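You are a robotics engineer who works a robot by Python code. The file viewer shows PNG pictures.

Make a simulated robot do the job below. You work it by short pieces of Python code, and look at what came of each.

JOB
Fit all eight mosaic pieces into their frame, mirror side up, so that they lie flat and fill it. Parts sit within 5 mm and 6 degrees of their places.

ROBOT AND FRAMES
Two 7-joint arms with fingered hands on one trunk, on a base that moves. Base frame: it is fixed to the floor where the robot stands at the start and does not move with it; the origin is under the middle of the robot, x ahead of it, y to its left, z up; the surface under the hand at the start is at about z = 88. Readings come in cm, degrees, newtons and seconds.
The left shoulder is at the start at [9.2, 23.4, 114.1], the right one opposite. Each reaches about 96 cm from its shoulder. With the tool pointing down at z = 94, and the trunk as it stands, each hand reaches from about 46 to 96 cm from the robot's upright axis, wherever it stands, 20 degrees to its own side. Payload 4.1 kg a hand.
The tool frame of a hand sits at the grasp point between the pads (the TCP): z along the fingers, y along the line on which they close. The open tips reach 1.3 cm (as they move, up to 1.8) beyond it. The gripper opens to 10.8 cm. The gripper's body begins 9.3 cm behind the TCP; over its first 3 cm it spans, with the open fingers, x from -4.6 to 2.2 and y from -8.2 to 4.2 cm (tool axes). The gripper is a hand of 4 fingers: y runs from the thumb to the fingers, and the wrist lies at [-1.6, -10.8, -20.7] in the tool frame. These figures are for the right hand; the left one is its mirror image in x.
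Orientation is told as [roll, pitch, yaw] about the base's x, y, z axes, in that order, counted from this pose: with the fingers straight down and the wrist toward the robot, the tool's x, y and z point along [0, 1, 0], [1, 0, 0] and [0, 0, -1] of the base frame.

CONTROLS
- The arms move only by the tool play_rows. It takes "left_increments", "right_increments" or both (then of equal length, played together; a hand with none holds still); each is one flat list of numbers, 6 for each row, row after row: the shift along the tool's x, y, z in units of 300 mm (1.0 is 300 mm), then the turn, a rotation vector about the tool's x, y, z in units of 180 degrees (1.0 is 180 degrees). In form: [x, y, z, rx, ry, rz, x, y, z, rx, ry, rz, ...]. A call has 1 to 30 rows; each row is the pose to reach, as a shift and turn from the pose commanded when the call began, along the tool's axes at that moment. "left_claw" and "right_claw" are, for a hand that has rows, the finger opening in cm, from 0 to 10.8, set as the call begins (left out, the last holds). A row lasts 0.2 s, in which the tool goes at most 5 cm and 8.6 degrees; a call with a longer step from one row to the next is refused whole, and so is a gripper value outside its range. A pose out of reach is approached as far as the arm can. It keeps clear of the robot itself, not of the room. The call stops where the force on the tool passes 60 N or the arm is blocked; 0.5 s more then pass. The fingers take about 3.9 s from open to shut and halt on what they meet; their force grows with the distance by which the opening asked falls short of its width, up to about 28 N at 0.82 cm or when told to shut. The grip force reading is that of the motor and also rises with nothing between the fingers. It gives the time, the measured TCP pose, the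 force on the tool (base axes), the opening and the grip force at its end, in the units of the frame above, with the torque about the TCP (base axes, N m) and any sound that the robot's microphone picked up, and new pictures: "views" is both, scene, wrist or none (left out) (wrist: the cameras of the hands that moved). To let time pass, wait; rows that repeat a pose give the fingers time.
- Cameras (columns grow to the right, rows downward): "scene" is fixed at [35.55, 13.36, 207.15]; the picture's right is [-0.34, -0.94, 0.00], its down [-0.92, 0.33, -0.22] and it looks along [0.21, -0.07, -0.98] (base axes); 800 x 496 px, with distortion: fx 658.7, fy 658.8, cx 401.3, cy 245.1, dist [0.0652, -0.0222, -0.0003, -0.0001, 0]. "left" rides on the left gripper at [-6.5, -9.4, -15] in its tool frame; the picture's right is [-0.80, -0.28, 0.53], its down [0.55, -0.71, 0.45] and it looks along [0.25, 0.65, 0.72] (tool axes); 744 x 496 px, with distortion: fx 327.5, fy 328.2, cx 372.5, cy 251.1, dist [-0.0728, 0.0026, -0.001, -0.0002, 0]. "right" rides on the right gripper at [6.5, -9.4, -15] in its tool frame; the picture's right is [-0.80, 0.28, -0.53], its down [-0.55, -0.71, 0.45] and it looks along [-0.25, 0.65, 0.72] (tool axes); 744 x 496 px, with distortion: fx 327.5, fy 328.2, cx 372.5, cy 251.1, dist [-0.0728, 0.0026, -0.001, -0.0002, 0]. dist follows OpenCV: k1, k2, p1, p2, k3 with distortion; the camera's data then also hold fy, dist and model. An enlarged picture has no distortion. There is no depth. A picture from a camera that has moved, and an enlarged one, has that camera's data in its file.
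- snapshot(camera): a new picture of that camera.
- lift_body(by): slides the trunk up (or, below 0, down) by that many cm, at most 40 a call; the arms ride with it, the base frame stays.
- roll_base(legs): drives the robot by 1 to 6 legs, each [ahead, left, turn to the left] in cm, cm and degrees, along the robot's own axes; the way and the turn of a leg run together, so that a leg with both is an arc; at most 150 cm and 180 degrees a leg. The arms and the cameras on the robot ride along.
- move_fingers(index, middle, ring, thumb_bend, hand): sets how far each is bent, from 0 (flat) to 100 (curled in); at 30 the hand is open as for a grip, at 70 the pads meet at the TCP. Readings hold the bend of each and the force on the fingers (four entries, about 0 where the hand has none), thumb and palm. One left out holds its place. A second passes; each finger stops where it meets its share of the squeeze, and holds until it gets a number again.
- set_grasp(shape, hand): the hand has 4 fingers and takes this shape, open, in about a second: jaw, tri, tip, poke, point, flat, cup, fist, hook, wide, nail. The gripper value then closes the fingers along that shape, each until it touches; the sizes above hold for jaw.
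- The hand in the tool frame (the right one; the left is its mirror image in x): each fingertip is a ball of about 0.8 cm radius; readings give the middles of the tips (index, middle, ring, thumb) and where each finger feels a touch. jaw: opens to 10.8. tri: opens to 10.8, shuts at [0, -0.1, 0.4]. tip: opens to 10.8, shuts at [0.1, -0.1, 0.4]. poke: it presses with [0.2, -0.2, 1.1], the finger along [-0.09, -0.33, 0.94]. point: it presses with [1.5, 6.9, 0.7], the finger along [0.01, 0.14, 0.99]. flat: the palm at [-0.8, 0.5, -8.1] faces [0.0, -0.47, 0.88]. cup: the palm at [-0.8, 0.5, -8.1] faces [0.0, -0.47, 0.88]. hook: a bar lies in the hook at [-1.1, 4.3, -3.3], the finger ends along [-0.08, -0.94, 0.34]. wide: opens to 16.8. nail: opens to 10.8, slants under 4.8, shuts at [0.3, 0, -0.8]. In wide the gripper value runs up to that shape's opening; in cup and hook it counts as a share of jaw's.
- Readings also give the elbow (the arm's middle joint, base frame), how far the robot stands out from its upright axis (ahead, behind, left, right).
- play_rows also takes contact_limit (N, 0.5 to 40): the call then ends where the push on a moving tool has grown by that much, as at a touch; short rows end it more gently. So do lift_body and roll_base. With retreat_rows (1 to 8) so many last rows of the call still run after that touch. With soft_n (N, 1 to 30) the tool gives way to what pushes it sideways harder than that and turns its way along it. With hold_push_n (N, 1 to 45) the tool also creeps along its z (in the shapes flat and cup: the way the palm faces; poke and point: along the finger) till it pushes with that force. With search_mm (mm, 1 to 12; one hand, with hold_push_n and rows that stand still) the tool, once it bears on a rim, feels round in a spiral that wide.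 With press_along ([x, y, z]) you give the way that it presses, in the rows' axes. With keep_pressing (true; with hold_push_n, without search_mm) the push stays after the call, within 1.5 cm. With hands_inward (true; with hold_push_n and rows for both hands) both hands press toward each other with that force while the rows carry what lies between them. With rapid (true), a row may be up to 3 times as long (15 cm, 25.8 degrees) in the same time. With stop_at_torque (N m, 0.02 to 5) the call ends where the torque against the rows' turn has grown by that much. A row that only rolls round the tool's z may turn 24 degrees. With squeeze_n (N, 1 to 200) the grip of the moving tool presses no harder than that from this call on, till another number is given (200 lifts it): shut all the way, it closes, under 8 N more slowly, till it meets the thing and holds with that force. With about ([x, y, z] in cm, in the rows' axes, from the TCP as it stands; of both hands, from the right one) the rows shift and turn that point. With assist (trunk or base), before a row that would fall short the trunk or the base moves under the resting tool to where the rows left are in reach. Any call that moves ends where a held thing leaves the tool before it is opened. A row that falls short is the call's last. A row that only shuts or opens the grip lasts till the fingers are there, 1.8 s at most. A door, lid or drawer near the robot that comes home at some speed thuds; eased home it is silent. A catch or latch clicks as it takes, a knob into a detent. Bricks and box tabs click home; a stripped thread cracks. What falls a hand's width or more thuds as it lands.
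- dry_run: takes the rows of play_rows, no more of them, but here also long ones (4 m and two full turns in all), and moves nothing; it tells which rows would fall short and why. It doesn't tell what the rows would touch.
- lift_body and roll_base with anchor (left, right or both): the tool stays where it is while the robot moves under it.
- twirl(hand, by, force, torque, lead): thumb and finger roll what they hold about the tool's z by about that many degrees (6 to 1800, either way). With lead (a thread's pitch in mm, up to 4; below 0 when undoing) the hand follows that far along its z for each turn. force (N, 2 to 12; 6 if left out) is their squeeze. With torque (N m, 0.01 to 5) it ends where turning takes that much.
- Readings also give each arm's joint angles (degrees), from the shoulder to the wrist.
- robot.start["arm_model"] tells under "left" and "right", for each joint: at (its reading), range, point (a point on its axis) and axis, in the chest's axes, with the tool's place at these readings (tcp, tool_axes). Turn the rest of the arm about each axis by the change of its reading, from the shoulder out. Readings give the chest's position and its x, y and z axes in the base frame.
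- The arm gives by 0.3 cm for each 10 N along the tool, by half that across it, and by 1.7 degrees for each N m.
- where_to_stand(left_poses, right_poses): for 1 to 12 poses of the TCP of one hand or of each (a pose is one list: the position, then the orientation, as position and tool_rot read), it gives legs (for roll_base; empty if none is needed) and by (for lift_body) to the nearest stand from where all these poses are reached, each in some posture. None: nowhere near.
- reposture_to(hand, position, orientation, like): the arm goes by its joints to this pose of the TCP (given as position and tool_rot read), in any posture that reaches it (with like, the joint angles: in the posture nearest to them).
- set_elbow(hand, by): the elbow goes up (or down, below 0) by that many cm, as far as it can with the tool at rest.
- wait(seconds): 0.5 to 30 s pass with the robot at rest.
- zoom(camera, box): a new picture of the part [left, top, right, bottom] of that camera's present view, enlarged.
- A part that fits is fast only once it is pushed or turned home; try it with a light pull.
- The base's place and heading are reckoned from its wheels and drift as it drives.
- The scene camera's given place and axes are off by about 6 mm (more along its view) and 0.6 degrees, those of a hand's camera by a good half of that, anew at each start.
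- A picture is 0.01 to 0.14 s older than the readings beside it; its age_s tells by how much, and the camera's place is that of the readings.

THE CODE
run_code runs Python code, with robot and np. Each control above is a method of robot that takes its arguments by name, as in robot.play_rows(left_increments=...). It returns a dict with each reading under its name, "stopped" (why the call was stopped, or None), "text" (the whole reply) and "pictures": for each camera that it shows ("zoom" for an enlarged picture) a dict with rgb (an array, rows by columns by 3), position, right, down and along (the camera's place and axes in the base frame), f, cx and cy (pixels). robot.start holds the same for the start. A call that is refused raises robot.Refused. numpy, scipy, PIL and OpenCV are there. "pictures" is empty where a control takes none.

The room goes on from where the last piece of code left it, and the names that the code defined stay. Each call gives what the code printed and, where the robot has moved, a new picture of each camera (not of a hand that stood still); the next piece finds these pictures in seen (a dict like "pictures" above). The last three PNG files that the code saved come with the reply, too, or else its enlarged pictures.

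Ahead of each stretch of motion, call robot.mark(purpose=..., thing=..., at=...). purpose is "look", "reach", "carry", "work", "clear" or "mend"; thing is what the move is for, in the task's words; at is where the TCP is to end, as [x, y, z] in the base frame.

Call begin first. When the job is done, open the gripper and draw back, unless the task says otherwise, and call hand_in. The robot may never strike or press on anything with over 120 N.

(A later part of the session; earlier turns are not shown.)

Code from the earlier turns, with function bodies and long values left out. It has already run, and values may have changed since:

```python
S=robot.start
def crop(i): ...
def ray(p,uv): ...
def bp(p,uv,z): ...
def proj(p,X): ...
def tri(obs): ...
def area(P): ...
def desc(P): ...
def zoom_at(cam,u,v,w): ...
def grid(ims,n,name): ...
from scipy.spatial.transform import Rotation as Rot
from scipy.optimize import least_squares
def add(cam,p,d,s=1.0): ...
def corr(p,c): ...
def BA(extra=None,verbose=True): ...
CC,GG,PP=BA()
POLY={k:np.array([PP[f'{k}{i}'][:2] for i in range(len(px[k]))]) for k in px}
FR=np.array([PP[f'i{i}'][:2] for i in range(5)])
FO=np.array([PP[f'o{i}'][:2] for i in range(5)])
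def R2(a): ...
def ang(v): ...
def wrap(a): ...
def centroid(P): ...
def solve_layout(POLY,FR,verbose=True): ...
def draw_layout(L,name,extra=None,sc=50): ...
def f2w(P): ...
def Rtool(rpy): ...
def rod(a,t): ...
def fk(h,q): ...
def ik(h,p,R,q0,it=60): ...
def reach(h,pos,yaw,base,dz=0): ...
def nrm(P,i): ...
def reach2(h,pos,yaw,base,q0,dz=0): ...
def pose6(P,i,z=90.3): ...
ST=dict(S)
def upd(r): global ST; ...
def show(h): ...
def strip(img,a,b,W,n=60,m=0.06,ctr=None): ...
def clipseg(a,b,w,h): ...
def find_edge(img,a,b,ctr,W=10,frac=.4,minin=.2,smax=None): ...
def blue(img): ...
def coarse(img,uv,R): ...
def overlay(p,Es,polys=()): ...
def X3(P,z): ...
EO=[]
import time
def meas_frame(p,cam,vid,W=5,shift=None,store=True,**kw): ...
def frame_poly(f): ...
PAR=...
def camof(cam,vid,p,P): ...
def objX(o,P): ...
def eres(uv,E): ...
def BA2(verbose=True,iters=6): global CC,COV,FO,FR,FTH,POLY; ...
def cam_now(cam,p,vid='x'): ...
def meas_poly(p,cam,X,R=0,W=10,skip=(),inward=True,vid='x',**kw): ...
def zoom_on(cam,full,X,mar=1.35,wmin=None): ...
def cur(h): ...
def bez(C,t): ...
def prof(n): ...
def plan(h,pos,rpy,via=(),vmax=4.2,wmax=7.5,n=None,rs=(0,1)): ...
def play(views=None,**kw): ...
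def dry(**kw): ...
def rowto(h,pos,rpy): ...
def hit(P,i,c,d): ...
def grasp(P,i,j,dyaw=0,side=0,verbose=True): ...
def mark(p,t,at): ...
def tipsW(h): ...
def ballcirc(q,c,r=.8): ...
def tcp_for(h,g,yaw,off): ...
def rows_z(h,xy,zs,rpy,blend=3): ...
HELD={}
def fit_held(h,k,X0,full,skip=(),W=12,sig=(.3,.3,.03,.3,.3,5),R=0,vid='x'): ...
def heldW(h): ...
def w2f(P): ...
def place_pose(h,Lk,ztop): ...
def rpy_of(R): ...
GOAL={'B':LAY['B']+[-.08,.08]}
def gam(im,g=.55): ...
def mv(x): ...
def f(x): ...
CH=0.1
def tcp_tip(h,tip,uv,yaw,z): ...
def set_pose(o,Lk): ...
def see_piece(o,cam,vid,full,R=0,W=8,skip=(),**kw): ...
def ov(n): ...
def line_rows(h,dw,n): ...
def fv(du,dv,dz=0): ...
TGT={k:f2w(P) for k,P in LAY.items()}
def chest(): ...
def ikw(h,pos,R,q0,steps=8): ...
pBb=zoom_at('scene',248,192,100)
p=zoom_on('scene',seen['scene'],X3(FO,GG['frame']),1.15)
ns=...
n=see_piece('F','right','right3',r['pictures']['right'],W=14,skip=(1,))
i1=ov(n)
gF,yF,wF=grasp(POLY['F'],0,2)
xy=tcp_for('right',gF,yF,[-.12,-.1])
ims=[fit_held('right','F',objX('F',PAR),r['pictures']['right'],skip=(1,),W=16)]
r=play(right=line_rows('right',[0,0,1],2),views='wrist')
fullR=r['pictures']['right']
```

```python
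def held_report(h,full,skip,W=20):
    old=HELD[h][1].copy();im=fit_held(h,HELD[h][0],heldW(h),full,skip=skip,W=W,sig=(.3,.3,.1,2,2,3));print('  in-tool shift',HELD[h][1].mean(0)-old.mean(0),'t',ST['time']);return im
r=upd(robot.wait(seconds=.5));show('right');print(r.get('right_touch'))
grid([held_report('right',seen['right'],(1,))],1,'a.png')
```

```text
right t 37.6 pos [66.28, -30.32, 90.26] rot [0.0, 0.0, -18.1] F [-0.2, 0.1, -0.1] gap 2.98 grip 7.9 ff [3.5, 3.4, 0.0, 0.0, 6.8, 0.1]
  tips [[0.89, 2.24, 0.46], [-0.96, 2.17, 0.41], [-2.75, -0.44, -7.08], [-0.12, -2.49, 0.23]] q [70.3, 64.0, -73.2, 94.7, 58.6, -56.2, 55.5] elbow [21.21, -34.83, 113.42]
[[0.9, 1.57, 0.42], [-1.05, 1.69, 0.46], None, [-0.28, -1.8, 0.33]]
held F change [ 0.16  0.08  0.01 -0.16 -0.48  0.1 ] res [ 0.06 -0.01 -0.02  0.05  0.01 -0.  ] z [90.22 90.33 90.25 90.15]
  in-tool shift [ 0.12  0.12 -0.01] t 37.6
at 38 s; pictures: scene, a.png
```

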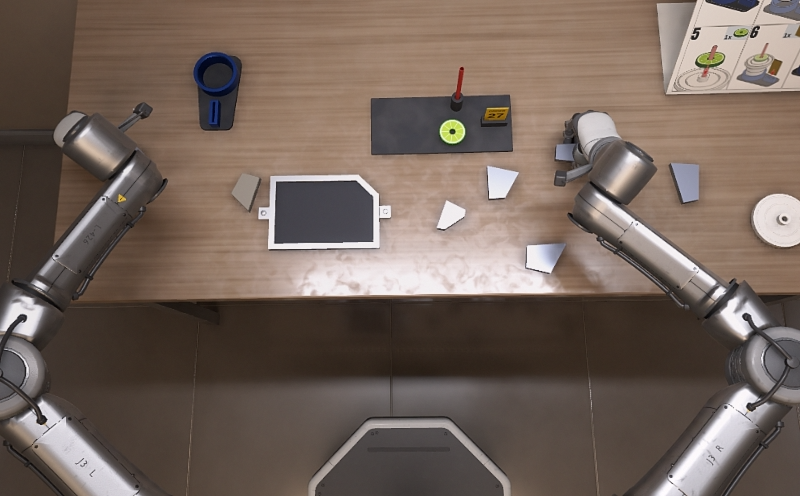

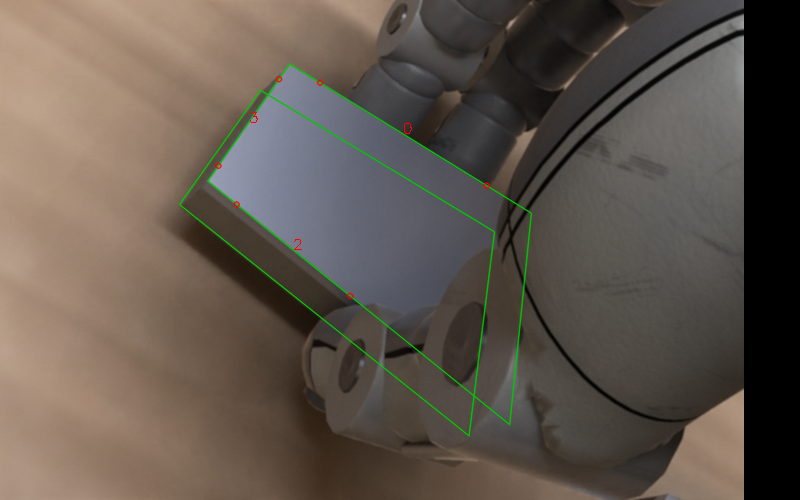

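```python
def camR(p):
    u,_,vt=np.linalg.svd(np.stack([p['right'],p['down'],p['along']],1));return u@vt
T2C={}
for h in ('left','right'):
    Ra=Rtool(S[h+'_tool_rot']);p=S['pictures'][h];T2C[h]=(Ra.T@(p['position']-S[h+'_position']),Ra.T@camR(p))
M=np.diag([-1,1,1]);tp=(T2C['right'][0]+M@T2C['left'][0])/2;u,_,vt=np.linalg.svd(T2C['right'][1]+M@T2C['left'][1]@M);tR=u@vt
print(T2C['right'][0],T2C['left'][0]);T2C={'right':(tp,tR),'left':(M@tp,M@tR@M)}
FULL={}
def refresh(h):
    p=robot.snapshot(camera=h)['pictures'][h];FULL[h]=p
    if h!='scene':
        Ra=camR(p)@T2C[h][1].T;ST[h+'_position']=p['position']-Ra@T2C[h][0];ST[h+'_tool_rot']=rpy_of(Ra)
    return p
print(cur('right')[0]);f_=refresh('right');print(cur('right')[0],ST['right_tool_rot'])
held_report('right',f_,(1,))
r=upd(robot.wait(seconds=1));show('right');f_=refresh('right')
grid([held_report('right',f_,(1,))],1,'a.png')
```

```text
[  6.45  -9.35 -15.05] [ -6.49  -9.49 -14.92]
[ 66.28 -30.32  90.26]
[ 66.44 -30.4   90.38] [ -0.1   -0.   -18.17]
held F change [-0.21  0.12 -0.02  0.17  0.46  0.  ] res [-0.02 -0.03 -0.01 -0.01 -0.    0.01] z [90.3  90.42 90.37 90.26]
  in-tool shift [ 0.05 -0.24  0.02] t 37.6
right t 38.6 pos [66.28, -30.33, 90.24] rot [0.0, 0.0, -18.1] F [0.0, 0.5, -1.1] gap 2.91 grip 8.5 ff [3.5, 3.2, 0.0, 0.1, 6.5, 0.0]
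  tips [[0.89, 2.24, 0.46], [-0.91, 2.27, 0.43], [-2.75, -0.44, -7.08], [-0.12, -2.49, 0.23]] q [70.3, 64.0, -73.2, 94.6, 58.6, -56.2, 55.5] elbow [21.21, -34.83, 113.42]
held F change [ 0.01 -0.01 -0.    1.1   0.25  0.09] res [ 0.05 -0.08 -0.04  0.02 -0.06  0.07] z [90.32 90.34 90.32 90.31]
  in-tool shift [-0.01  0.01  0.  ] t 38.6
at 39 s; pictures: scene, a.png
```

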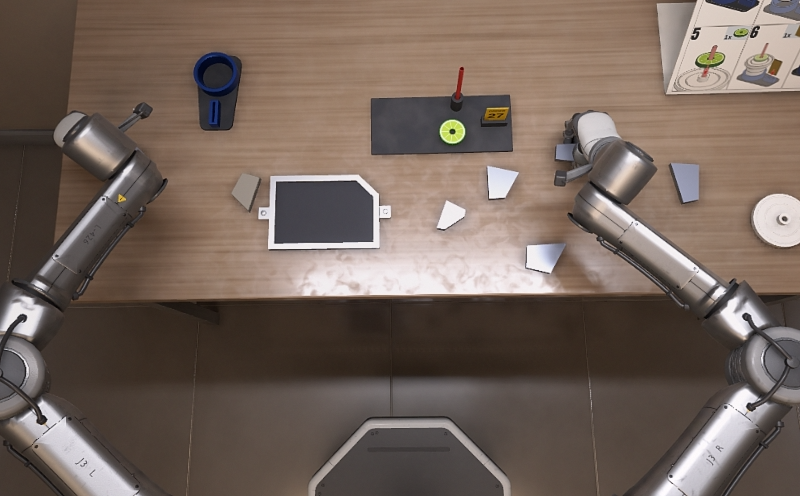

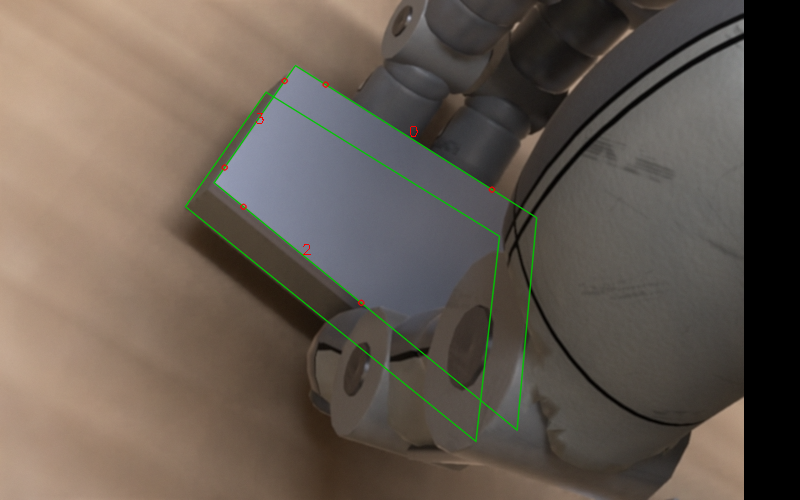

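```python
p=[e for e in EO if e[1]=='left3'][0][2];Ra=camR(p)@T2C['left'][1].T;print('tcp at table touch',p['position']-Ra@T2C['left'][0])
LAY,FL,FTH,PAIRS=solve_layout(POLY,FR,False);TGT={k:f2w(P) for k,P in LAY.items()}
GOAL['F']=LAY['F']+[.04,0]
pos,Rt=place_pose('right',GOAL['F'],91.1);print(pos,rpy_of(Rt))
p0=cur('right')[0];rows=plan('right',pos,Rt,via=[p0+[0,0,4.5],p0+[1,12,4],pos+[0,0,3]],vmax=2.6,rs=(.08,.95));print(len(rows));d=dry(right=rows)
if 'every row is in reach' in d['text']:
    r=play(right=rows);f_=refresh('right')
    i1=held_report('right',f_,(1,));pf=zoom_on('right',f_,X3(FO,GG['frame']),1.0);i2=meas_frame(pf,'right','right4',W=6,minin=.25,frac=.3)
    grid([i1,i2],2,'a.png')
```

```text
tcp at table touch [90.85 12.58 89.19]
[69.56 11.34 91.15] [  0.07   0.23 -27.91]
20
dry: every row is in reach
right fingertips at the last pose, as now bent (base frame): [[71.6, 11.2, 90.7], [70.8, 9.6, 90.7], [67.6, 9.2, 98.2], [67.0, 12.4, 90.8]]
right t 43.6 pos [69.38, 11.47, 91.03] rot [0.2, 0.2, -27.7] F [0.2, 0.7, 0.3] gap 2.95 grip 7.9 ff [3.4, 3.5, 0.0, 0.1, 6.7, 0.0]
  tips [[0.89, 2.24, 0.46], [-0.91, 2.27, 0.43], [-2.62, -0.4, -7.09], [-0.12, -2.49, 0.23]] q [84.0, 22.8, -78.1, 98.4, 48.6, -91.7, 101.6] elbow [40.4, -13.87, 111.37]
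right_touch [[0.96, 1.57, 0.44], [-0.9, 1.74, 0.39], None, [-0.31, -1.86, 0.33]]
held F change [-0.    0.01  0.    0.04 -0.09  0.18] res [ 0.05 -0.04 -0.04  0.05  0.   -0.  ] z [91.04 91.02 91.01 91.04]
  in-tool shift [ 0.01 -0.01 -0.  ] t 43.6
at 44 s; pictures: scene, right, a.png
```

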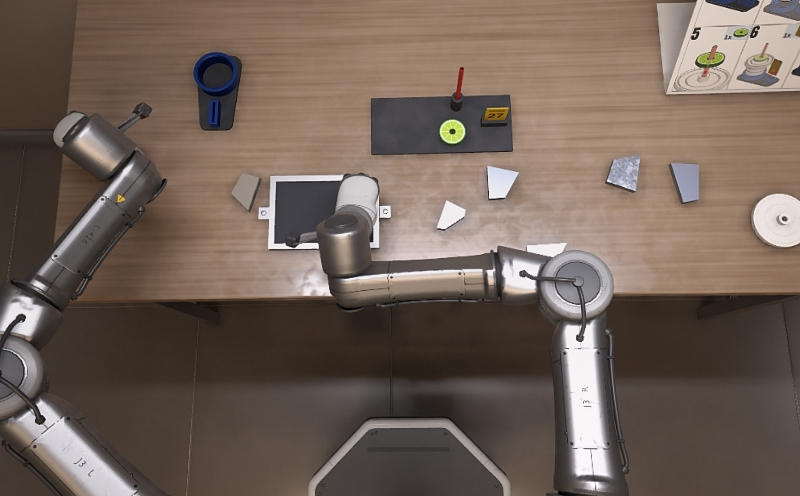

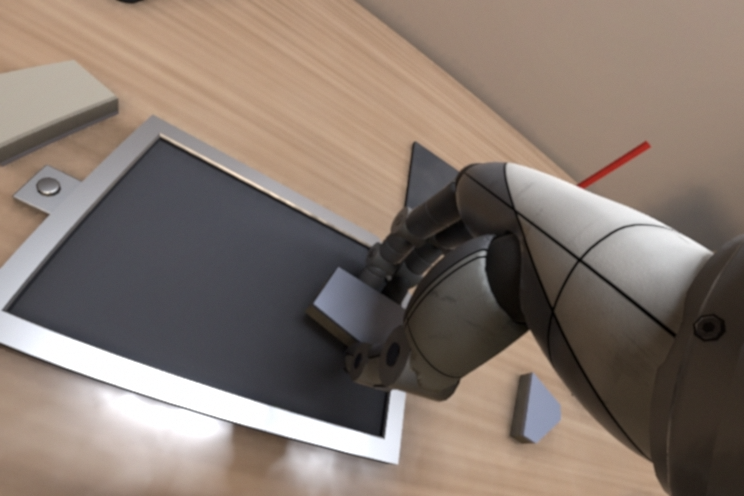

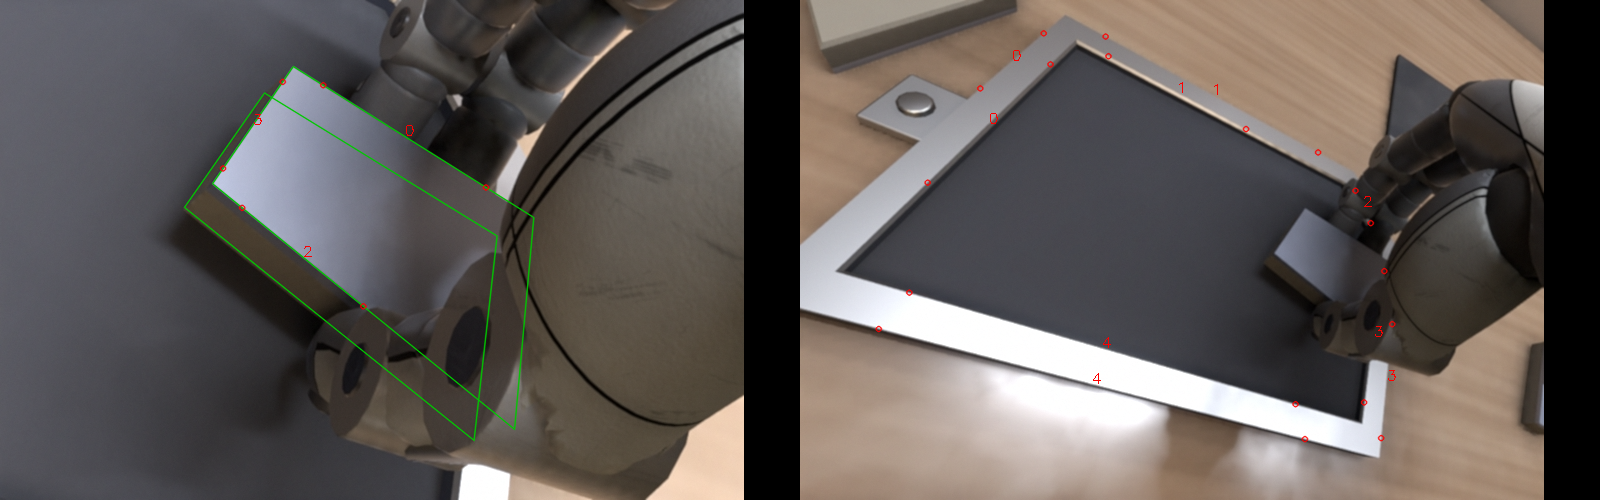

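```python
def prune(th=3.0,last=6):
    for n in range(max(0,len(EO)-last),len(EO)):
        cam,vid,p,o,E=EO[n];uv=proj(cam_now(cam,p,vid),objX(o,PAR))
        for i in list(E):
            if np.abs(eres(uv,{i:E[i]})).max()>th: del E[i];print('pruned',vid,o,i)
for e in EO[-2:]:
    for i in (2,3): e[4].pop(i,None)
BA2(False);prune(2,1000);BA2(False);print(PAR['vright4'],PAR['fr'],GG['in'])
LAY,FL,FTH,PAIRS=solve_layout(POLY,FR,False);GOAL['F']=LAY['F']+[.03,0]
fit_held('right','F',heldW('right'),FULL['right'],skip=(1,),sig=(.2,.2,.03,.5,.5,2),vid='right4');print('now-goal',w2f(heldW('right'))-GOAL['F'])
pos,Rt=place_pose('right',GOAL['F'],GG['in']);print(pos,rpy_of(Rt))
r=play(right=rows_z('right',pos[:2],pos[2]+np.array([.85,.65,.45,.3,.18,.08,0,-.05]),Rt,2),contact_limit=3);f_=refresh('right')
i1=held_report('right',f_,(1,));print('now-goal',w2f(heldW('right'))-GOAL['F'])
```

```text
pruned scene0 fo 4
pruned left0 fo 0
pruned left4 fi 0
pruned left6 fo 0
[-0.01 -0.03 -0.03 -0.03  0.03 -0.02] [  68.95   27.66 -109.05   18.34   12.02    3.24    1.07] 89.96779447794778
held F change [-0.04 -0.06 -0.    0.03  0.05 -0.02] res [-0.06 -0.01 -0.01 -0.05 -0.01  0.01] z [91.04 91.01 91.01 91.04]
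now-goal [[-0.17 -0.23]
 [-0.16 -0.19]
 [-0.14 -0.19]
 [-0.15 -0.23]]
[69.6  11.41 90.02] [ -0.02   0.23 -28.06]
right t 45.4 pos [69.44, 11.21, 90.03] rot [-0.2, 0.2, -28.1] F [-0.2, -0.3, -0.1] gap 2.95 grip 8.4 ff [3.3, 3.5, 0.1, 0.0, 6.7, 0.0]
  tips [[0.89, 2.24, 0.46], [-0.91, 2.27, 0.43], [-2.62, -0.4, -7.09], [-0.12, -2.49, 0.23]] q [83.3, 22.5, -78.7, 97.6, 48.0, -91.5, 101.5] elbow [40.45, -14.21, 110.91]
right_touch [[0.91, 1.55, 0.38], [-0.93, 1.65, 0.36], None, [-0.34, -1.82, 0.35]]
held F change [ 0.04  0.03  0.   -0.1  -0.01  0.04] res [ 0.03 -0.02 -0.03  0.04  0.02 -0.02] z [90.11 90.14 90.14 90.11]
  in-tool shift [ 0.04  0.02 -0.  ] t 45.4
now-goal [[ 0.19 -0.05]
 [ 0.19 -0.05]
 [ 0.18 -0.05]
 [ 0.19 -0.04]]
at 45 s; pictures: scene, right, 128_zoom.png, 131_zoom.png
```

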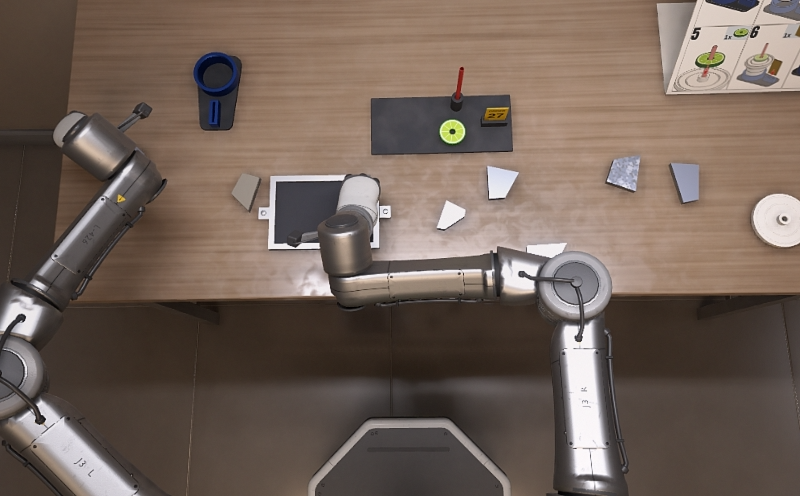

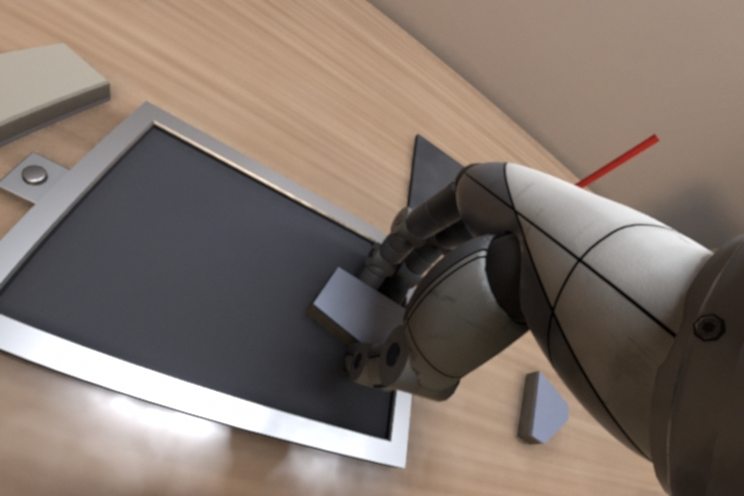

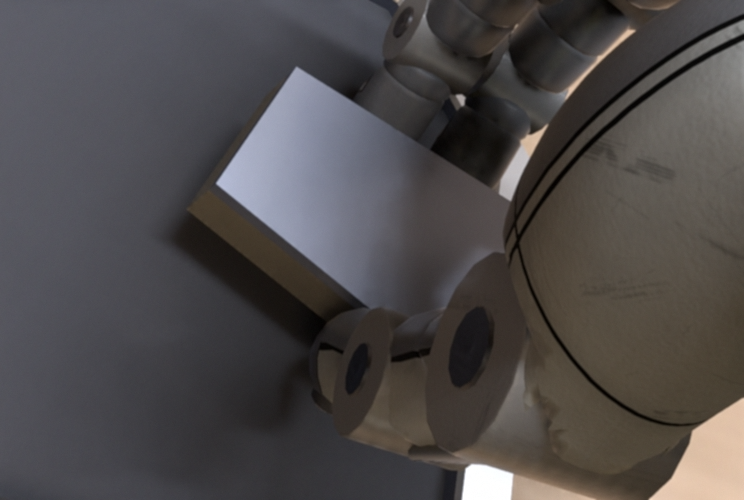

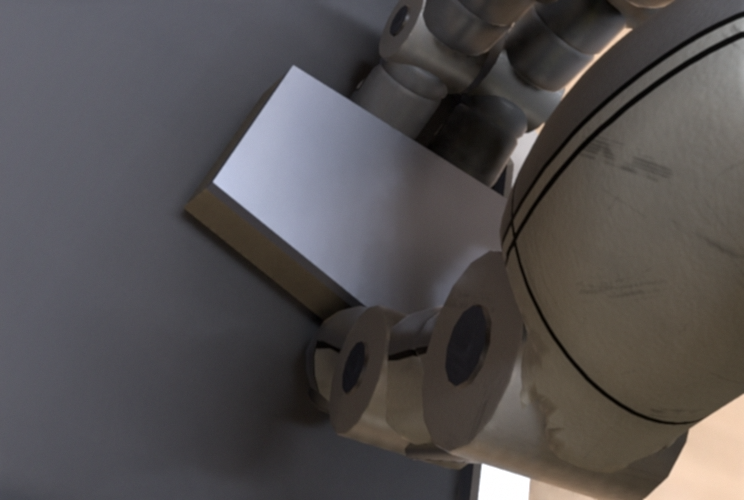

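```python
VN=[10];PLACED={}
VS=np.array([.06,.06,.06,.06,.06,.06])
def look(h,skip=(),fskip=(2,),pskip={},Wh=14,sig=(.2,.2,.03,.7,.7,2)):
    f_=refresh(h);VN[0]+=1;vid=h+str(VN[0]);PAR['v'+vid]=np.zeros(6)
    pf=zoom_on(h,f_,X3(FO,GG['frame']),1.0);items=[(pf,'fi'),(pf,'fo')];sv=VS*1.3
    for W in (8,4):
        Es=[meas_poly(p,h,objX(o,PAR),W=W,vid=vid,skip=fskip,inward=(o!='fi'),minin=.3,frac=.3) for p,o in items]
        def f(v):
            PAR['v'+vid]=v;return np.r_[np.concatenate([eres(proj(cam_now(h,p,vid),objX(o,PAR)),E) for (p,o),E in zip(items,Es)])/.5,v/sv]
        s=least_squares(f,PAR['v'+vid],loss='soft_l1' if W>5 else 'cauchy',f_scale=1.5);PAR['v'+vid]=s.x
    for (p,o),E in zip(items,Es): EO.append((h,vid,p,o,E))
    prune(2,2);print(vid,'view',s.x,'res',(s.fun[:-6]*.5).round(1))
    ims=[overlay({'rgb':gam(pf['rgb'],.7)},Es,[proj(cam_now(h,pf,vid),objX(o,PAR)) for o in ['fi','fo']+list(PLACED.values())])]
    if h in HELD:
        k=HELD[h][0];old=HELD[h][1].copy();v=s.x
        ST[h+'_position']=f_['position']+v[:3]+Rot.from_rotvec(np.radians(v[3:])).apply(ST[h+'_position']-f_['position']);ST[h+'_tool_rot']=rpy_of(Rot.from_rotvec(np.radians(v[3:])).as_matrix()@cur(h)[1])
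        ims.append(fit_held(h,k,heldW(h),f_,skip=skip,W=Wh,sig=sig,vid=vid));print('now-goal',(w2f(heldW(h))-GOAL[k]).ravel(),'tcp',cur(h)[0])
    grid(ims,2,'a.png');return vid
vid=look('right',skip=(1,),fskip=(2,3))
```

```text
right11 view [ 0.08  0.08 -0.1   0.01 -0.01  0.06] res [ 0.  -0.   0.3  0.3 -0.3 -0.4  0.  -0.1 -0.1 -0.3  0.6  0.5]
held F change [-0.   -0.    0.    0.   -0.01 -0.01] res [ 0.01 -0.    0.    0.   -0.    0.  ] z [90.02 90.04 90.04 90.01]
now-goal [0.07 0.01 0.07 0.01 0.07 0.01 0.07 0.01] tcp [69.56 11.31 90.07]
at 45 s; pictures: a.png
```

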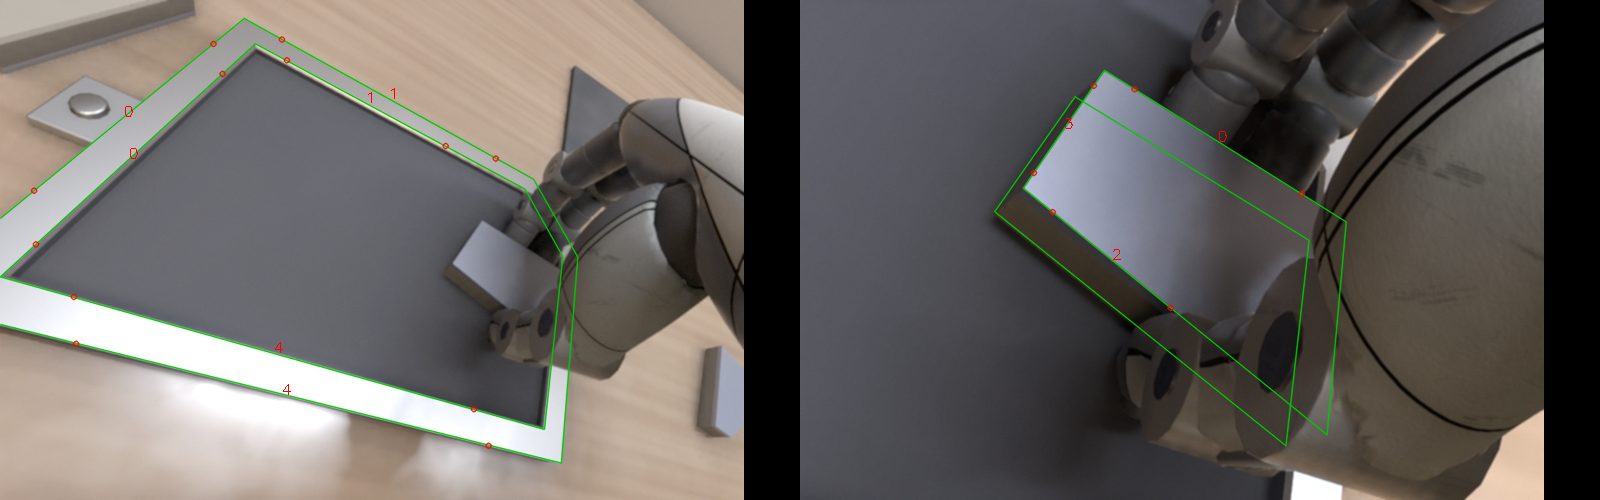

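```python
def release(h,claw,dz0=0,up=(.4,1.3,2.6),nh=3):
    k=HELD[h][0];L=w2f(heldW(h));p0,Ra=cur(h);mark('clear','mosaic piece',p0+[0,0,up[-1]])
    r=play(**{h:[np.r_[np.array([0,0,z])@Ra/30,0,0,0] for z in [dz0]*nh+list(up)],h+'_claw':claw});del HELD[h]
    VN[0]+=1;PLACED[k]=k+str(VN[0]);set_pose(PLACED[k],L)
OFF={'right':lambda w:[-.06-.02*w,-.1],'left':lambda w:[.06+.02*w,-.1]}
def approach(h,k,i,j,dyaw=0,side=0,via=None,z=92.3,extra=1.6,vmax=4.2):
    g,y,w=grasp(POLY[k],i,j,dyaw,side);xy=tcp_for(h,g,y,OFF[h](w));p0=cur(h)[0]
    rows=plan(h,[*xy,z],[0,0,y],via=via or [p0+[0,0,4],[*xy,z+6]],vmax=vmax,rs=(.03,.95));d=dry(**{h:np.vstack([rows,rowto(h,[*xy,89.3],[0,0,y])])})
    if 'every row is in reach' not in d['text']: return None
    mark('reach','mosaic piece',[*xy,89.3]);play(**{h:rows,h+'_claw':round(w+extra,1)});return g,y,w
release('right',4.4,-.05)
vid=look('right',fskip=(2,3));n=see_piece(PLACED['F'],'right',vid,FULL['right'],W=12,skip=(1,));BA2(False);print('F',(w2f(objX(PLACED['F'],PAR))-LAY['F']).ravel());i1=ov(n)
GR=approach('right','H',0,2,dyaw=3)
f_=refresh('right');n=see_piece('H','right','right20',f_,W=16);grid([i1,ov(n)],2,'a.png')
```

```text
right t 48.1 pos [69.51, 11.28, 92.66] rot [-0.2, 0.2, -28.1] F [-0.1, -0.7, 0.1] gap 4.26 grip 0.1 ff [0.0, 0.1, 0.1, 0.1, 0.0, 0.0]
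  tips [[1.03, 2.85, 0.57], [-0.9, 3.01, 0.49], [-2.65, -0.79, -6.01], [-0.27, -3.0, 0.19]] q [84.9, 23.0, -76.7, 98.1, 49.9, -93.1, 100.5] elbow [40.25, -14.13, 112.29]
right13 view [ 0.09  0.04 -0.16  0.   -0.02  0.05] res [-0.  -0.1  0.2  0.3 -0.4 -0.4  0.2 -0.2 -0.1 -0.1  1.   1. ]
F [ 0.1  -0.07  0.09 -0.08  0.08 -0.07  0.1  -0.07]
fingers at 2.76 of 5.04, thumb at 1.80 of 2.79, width 7.22 yaw -20.8 [ 53.9  -47.84]
dry: every row is in reach
right fingertips at the last pose, as now bent (base frame): [[57.2, -47.9, 88.4], [56.7, -49.7, 88.4], [52.4, -50.1, 94.9], [51.3, -47.0, 88.6]]
right t 52.2 pos [53.99, -47.99, 92.0] rot [0.3, -0.1, -21.0] F [0.6, 0.2, 0.2] gap 8.62 grip 0.0 ff [0.0, 0.1, 0.0, 0.0, 0.0, 0.0]
  tips [[1.0, 5.21, 0.5], [-0.84, 5.09, 0.38], [-2.65, -0.79, -6.01], [-0.58, -5.09, 0.22]] q [62.2, 82.7, -68.0, 91.8, 74.7, -46.8, 34.1] elbow [9.29, -38.53, 116.1]
at 52 s; pictures: scene, right, a.png
```

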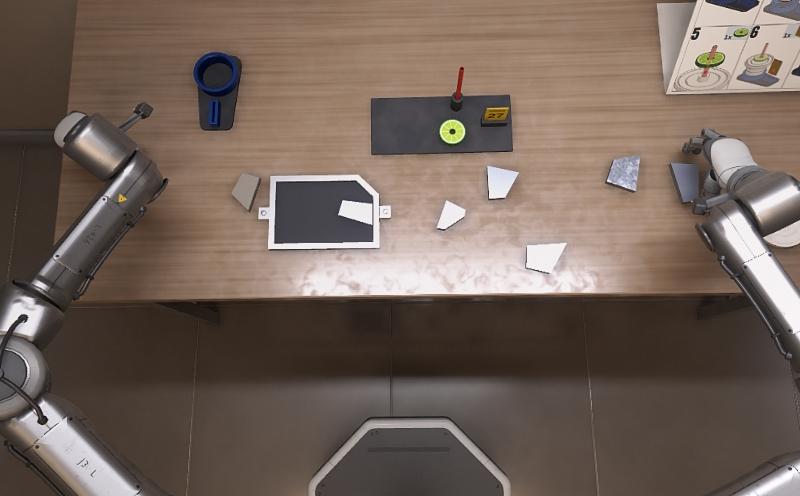

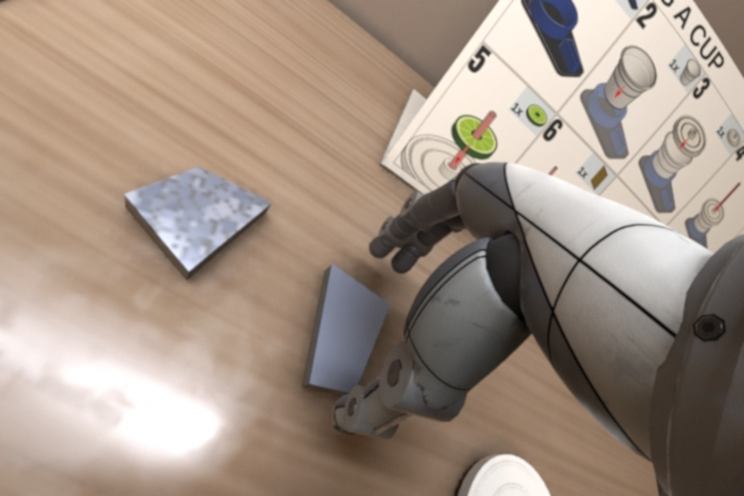

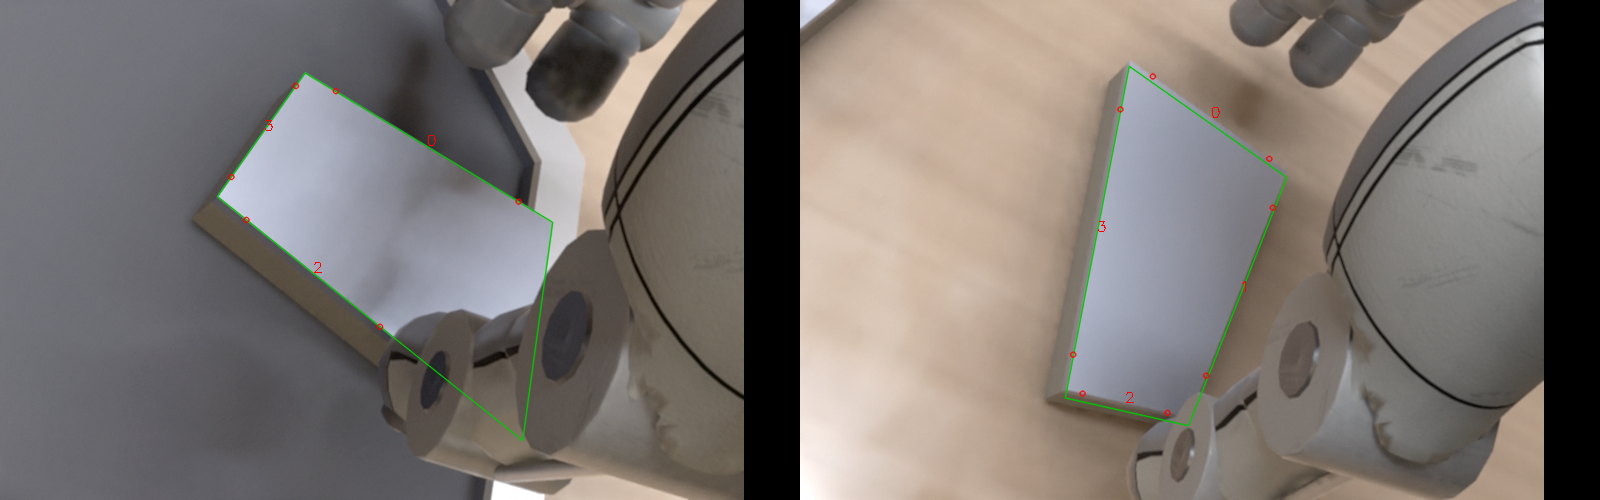

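```python
VS=np.array([.08,.08,.08,.06,.06,.06])
def apply_view(h,vid):
    v=PAR['v'+vid];f_=FULL[h];Rv=Rot.from_rotvec(np.radians(v[3:])).as_matrix();Ra=camR(f_)@T2C[h][1].T
    ST[h+'_position']=f_['position']+v[:3]-Rv@Ra@T2C[h][0];ST[h+'_tool_rot']=rpy_of(Rv@Ra);print(vid,v,'tcp',ST[h+'_position'])
def scene_check(ks,show_=False):
    f_=refresh('scene');ns=[see_piece(PLACED[k],'scene','scene0',f_,W=6) for k in ks];BA2(False)
    for k in ks: print(k,'off nominal',(w2f(objX(PLACED[k],PAR))-LAY[k]).ravel())
    return [ov(n) for n in ns]
def pick(h,k,i,j,dyaw=0,side=0,skip=(),sq=8,zg=89.35):
    g,y,w=grasp(POLY[k],i,j,dyaw,side);xy=tcp_for(h,g,y,OFF[h](w));z0=cur(h)[0][2]
    zs=zg+(z0-zg)*np.array([.85,.68,.51,.35,.21,.11,.04,0])
    r=play(**{h:rows_z(h,xy,zs,[0,0,y])},contact_limit=3)
    if r['stopped'] and cur(h)[0][2]>zg+.35: return []
    r=play(**{h:np.zeros((1,6)),h+'_claw':0},squeeze_n=sq);f_=refresh(h)
    ims=[fit_held(h,k,objX(k,PAR),f_,skip=skip,W=22,sig=(.3,.3,.08,.3,.3,5))]
    mark('carry','mosaic piece',[*centroid(TGT[k]),90.2])
    r=play(**{h:line_rows(h,[0,0,1],2)});f_=refresh(h);ims.append(held_report(h,f_,skip));return ims
scene_check('F');apply_view('right','right20')
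ims=pick('right','H',0,2,dyaw=3,skip=(2,));grid(ims,2,'a.png')
```

```text
F off nominal [ 0.1  -0.07  0.09 -0.07  0.08 -0.07  0.1  -0.06]
right20 [-0.09 -0.   -0.04  0.    0.02 -0.01] tcp [ 54.17 -48.01  92.06]
fingers at 2.76 of 5.04, thumb at 1.80 of 2.79, width 7.22 yaw -20.8 [ 53.96 -47.85]
right t 54.8 pos [54.05, -47.54, 89.24] rot [-0.1, -0.1, -20.5] F [0.3, -0.3, 2.2] gap 8.71 grip 0.1 ff [0.0, 1.9, 0.0, 0.0, 0.0, 0.0]
  tips [[1.0, 5.21, 0.5], [-0.98, 5.2, 0.41], [-2.65, -0.79, -6.01], [-0.58, -5.09, 0.22]] q [60.7, 81.7, -70.2, 92.3, 71.3, -43.8, 36.6] elbow [9.73, -38.64, 115.43]
right_touch [None, [-1.23, 5.31, 1.29], None, None]
right t 56.9 pos [54.1, -47.54, 89.22] rot [-0.1, -0.1, -20.5] F [0.8, -0.6, 1.6] gap 6.74 grip 8.6 ff [2.8, 6.6, 0.0, 0.0, 6.6, 0.0]
  tips [[0.86, 4.2, 0.35], [-0.97, 4.07, 0.4], [-2.68, -0.74, -6.45], [-0.43, -4.12, 0.26]] q [60.7, 81.6, -70.2, 92.2, 71.3, -43.7, 36.5] elbow [9.73, -38.64, 115.43]
right_touch [[0.92, 3.72, 0.46], [-1.01, 3.69, 0.73], None, [-0.31, -3.59, 0.31]]
held H change [ 0.16  0.11  0.    0.04 -0.   -1.06] res [ 0.17 -0.15 -0.05  0.09] z [89.39 89.38 89.39 89.39]
right t 57.8 pos [54.09, -47.56, 90.16] rot [-0.1, 0.0, -20.5] F [0.1, -0.1, -0.4] gap 6.73 grip 7.8 ff [2.7, 5.1, 0.0, 0.1, 7.5, 0.0]
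  tips [[0.92, 4.08, 0.44], [-0.96, 4.02, 0.46], [-2.68, -0.43, -7.17], [-0.51, -4.28, 0.25]] q [61.4, 82.0, -69.8, 92.4, 72.5, -44.8, 35.8] elbow [9.57, -38.55, 115.87]
right_touch [[0.96, 3.58, 0.4], [-0.92, 3.42, 0.39], None, [-0.32, -3.72, 0.27]]
held H change [-0.06  0.03 -0.01  0.2   0.17 -0.03] res [ 0.   -0.02 -0.    0.  ] z [90.33 90.32 90.38 90.4 ]
  in-tool shift [ 0.01 -0.07  0.01] t 57.8
at 58 s; pictures: scene, right, a.png
```

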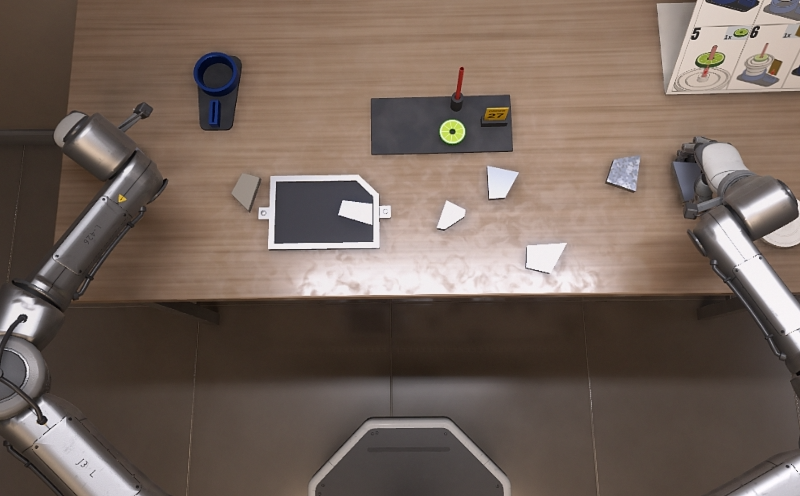

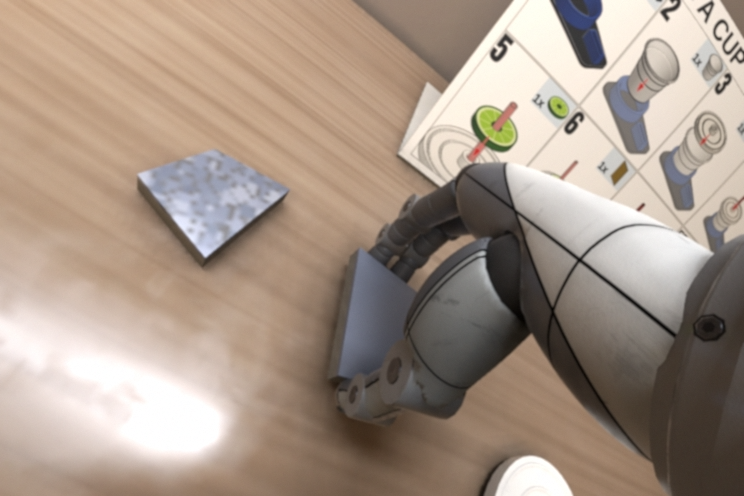

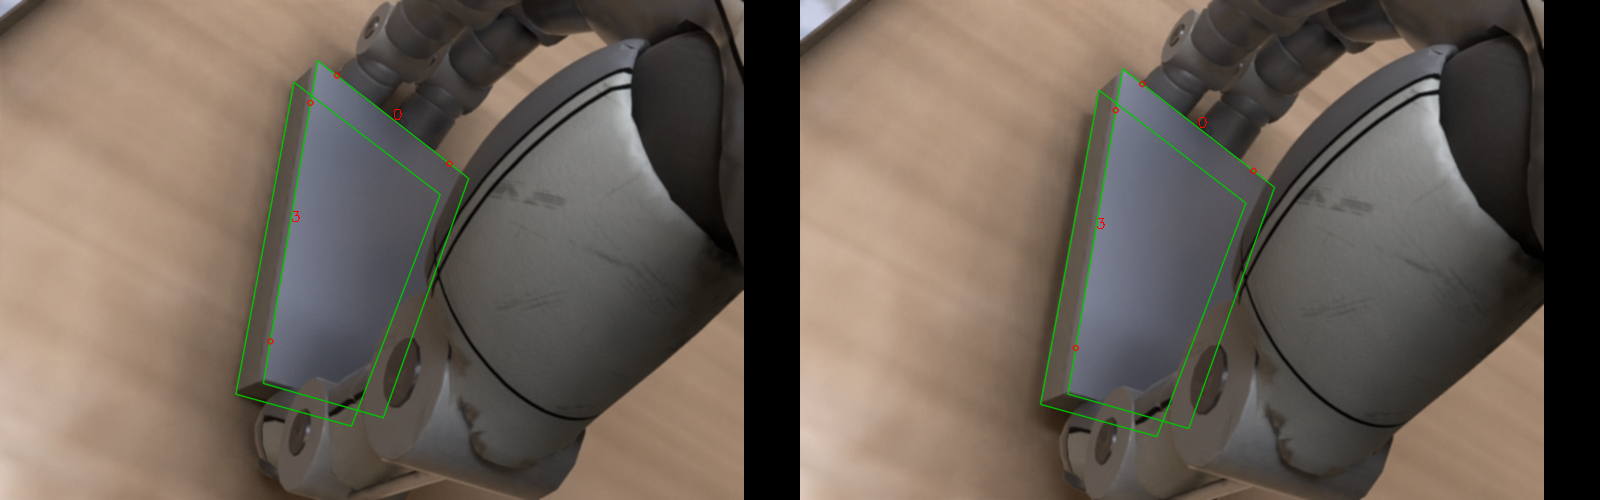

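```python
def edge_(P,i):
    a,b=P[i],P[(i+1)%len(P)];L=np.linalg.norm(b-a);d=(b-a)/L;return a,b,d,np.array([-d[1],d[0]]),L
def gaps_of(k,Pk):
    Q={m:w2f(objX(o,PAR)) for m,o in PLACED.items()};Q[k]=Pk;Q['fr']=w2f(FR)[::-1];out={}
    for a_,i,b_,j,s0,s1 in PAIRS:
        if k in (a_,b_) and a_ in Q and b_ in Q:
            a,b,d,n,L=edge_(Q[a_],i);c,e,d2,n2,L2=edge_(Q[b_],j);out[(b_ if a_==k else a_)+(str(j) if b_=='fr' else '')]=np.array([(a+d*s-c)@n2 for s in (s0,s1)])-(CH if b_=='fr' else 0)
    return out
def best_goal(k,g0=.07):
    c=centroid(LAY[k]);mv=lambda x:(LAY[k]-c)@R2(x[2]).T+c+x[:2]
    s=least_squares(lambda x:np.r_[np.concatenate(list(gaps_of(k,mv(x)).values()))-g0,x*[.1,.1,.005]],np.zeros(3));GOAL[k]=mv(s.x);print('goal',k,s.x,gaps_of(k,GOAL[k]))
def carry(h,ztop=91.7,vmax=2.8,wmax=6,lift=4.5):
    k=HELD[h][0];pos,Rt=place_pose(h,GOAL[k],ztop);p0=cur(h)[0];print(pos,rpy_of(Rt))
    rows=plan(h,pos,Rt,via=[p0+[0,0,lift],p0+(pos-p0)*[.3,.3,0]+[0,0,lift],pos+[0,0,2.5]],vmax=vmax,wmax=wmax,rs=(.05,.95));print(len(rows));d=dry(**{h:rows})
    if 'every row is in reach' not in d['text']: return False
    r=play(**{h:rows});return not r['stopped']
LAY,FL,FTH,PAIRS=solve_layout(POLY,FR,False);best_goal('H',.08)
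if carry('right'): vid=look('right',fskip=(2,));print(gaps_of('H',w2f(heldW('right'))))
```

```text
goal H [ 0.02 -0.01 -0.01] {'F': array([0.09, 0.09]), 'fr0': array([0.08, 0.08]), 'fr4': array([0.09, 0.09])}
[65.93 13.52 91.57] [-0.37 -0.4  59.05]
26
dry: every row is in reach
right fingertips at the last pose, as now bent (base frame): [[67.2, 17.5, 91.2], [68.7, 16.4, 91.2], [67.8, 11.7, 98.7], [64.0, 9.5, 91.2]]
right t 64.3 pos [65.84, 13.52, 91.4] rot [-0.7, -0.7, 58.9] F [-0.3, 0.4, 0.1] gap 6.76 grip 8.6 ff [2.7, 5.1, 0.0, 0.0, 7.7, 0.0]
  tips [[0.92, 4.08, 0.44], [-0.96, 4.02, 0.46], [-2.68, -0.43, -7.17], [-0.51, -4.28, 0.25]] q [80.7, 34.4, -71.8, 100.2, 83.1, -51.9, 3.9] elbow [36.93, -21.21, 112.42]
right_touch [[0.91, 3.61, 0.44], [-0.87, 3.42, 0.41], None, [-0.27, -3.69, 0.27]]
pruned right14 fo 3
right14 view [ 0.   -0.07  0.    0.01  0.   -0.02] res [ 0.1  0.5  0.9 -0.5 -0.2 -0.1 -0.5 -0.1 -0.3  2.6  0.1  0.3]
held H change [ 0.02  0.03 -0.01 -0.55  0.03 -0.16] res [-0.29 -0.08 -1.01  0.66  0.13 -0.24] z [91.62 91.67 91.69 91.67]
now-goal [ 0.09 -0.06  0.12 -0.06  0.11 -0.1   0.09 -0.1 ] tcp [65.81 13.42 91.54]
{'F': array([0.14, 0.11]), 'fr0': array([-0.03, -0.02]), 'fr4': array([-0.01,  0.03])}
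at 64 s; pictures: scene, right, a.png
```

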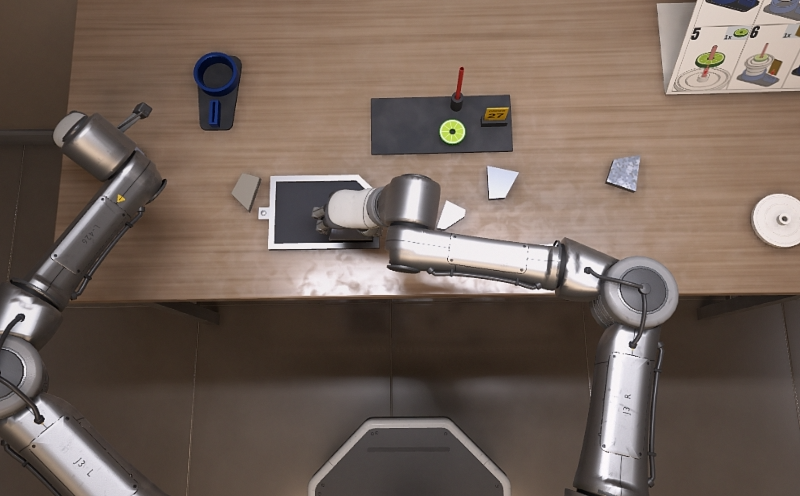

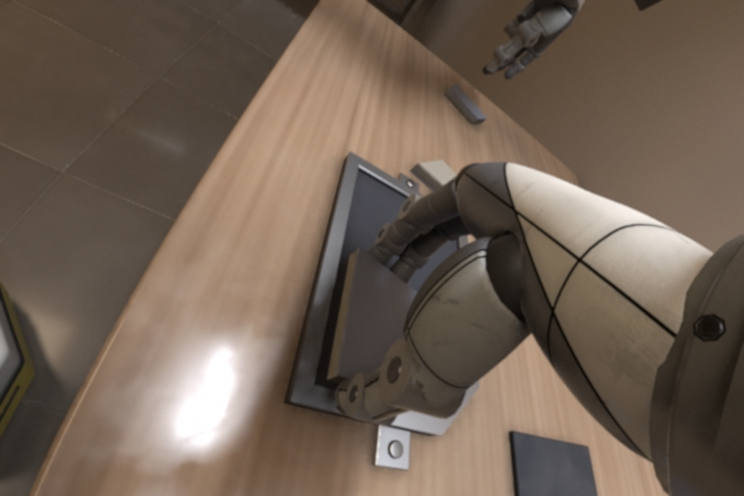

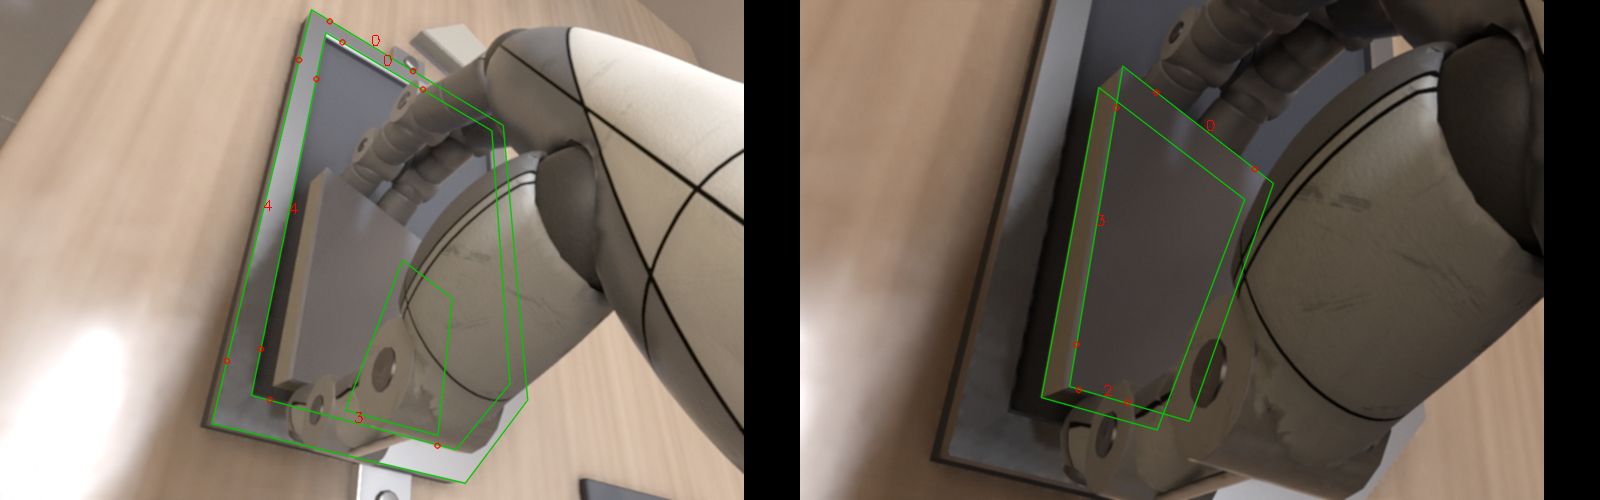

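```python
def lower(h,ztcp,lim=2.5,steps=(.82,.62,.44,.29,.17,.08,0)):
    k=HELD[h][0];pos,Rt=place_pose(h,GOAL[k],GG['in']);z0=cur(h)[0][2]
    return play(**{h:rows_z(h,pos[:2],ztcp+(z0-ztcp)*np.array(steps),Rt,1)},contact_limit=lim)
r=lower('right',90.2)
vid=look('right',fskip=(1,2,));print(gaps_of('H',w2f(heldW('right'))))
```

```text
STOPPED: stopped in row 7 (right hand): the force on the tool changed by as much as was asked; the commanded pose now lies on the row's line, as far along as the tool got
right t 66.3 pos [65.86, 13.55, 90.42] rot [0.0, -0.3, 59.5] F [0.5, 0.6, 0.3] gap 6.69 grip 7.6 ff [2.7, 5.0, 0.1, 0.1, 7.9, 0.0]
  tips [[0.97, 4.17, 0.45], [-0.96, 4.02, 0.46], [-2.68, -0.43, -7.17], [-0.51, -4.28, 0.25]] q [80.0, 33.6, -72.0, 99.0, 83.7, -51.9, 2.4] elbow [36.99, -21.17, 111.91]
right_touch [[0.99, 3.55, 0.38], [-0.86, 3.38, 0.49], None, [-0.26, -3.74, 0.34]]
right15 view [-0.21 -0.   -0.07  0.01  0.01 -0.03] res [ 0.4  0.4 -0.2 -0.  -0.4 -0.3 -0.1  0.3]
held H change [ 0.    0.02 -0.01 -0.11  0.11  0.31] res [ 0.05 -0.37 -1.25  0.86  0.18 -0.29] z [90.46 90.46 90.56 90.57]
now-goal [-0.09 -0.09 -0.13 -0.08 -0.12 -0.02 -0.09 -0.02] tcp [65.89 13.59 90.4 ]
{'F': array([0.14, 0.2 ]), 'fr0': array([0.2 , 0.17]), 'fr4': array([ 0.06, -0.01])}
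at 66 s; pictures: scene, right, a.png
```

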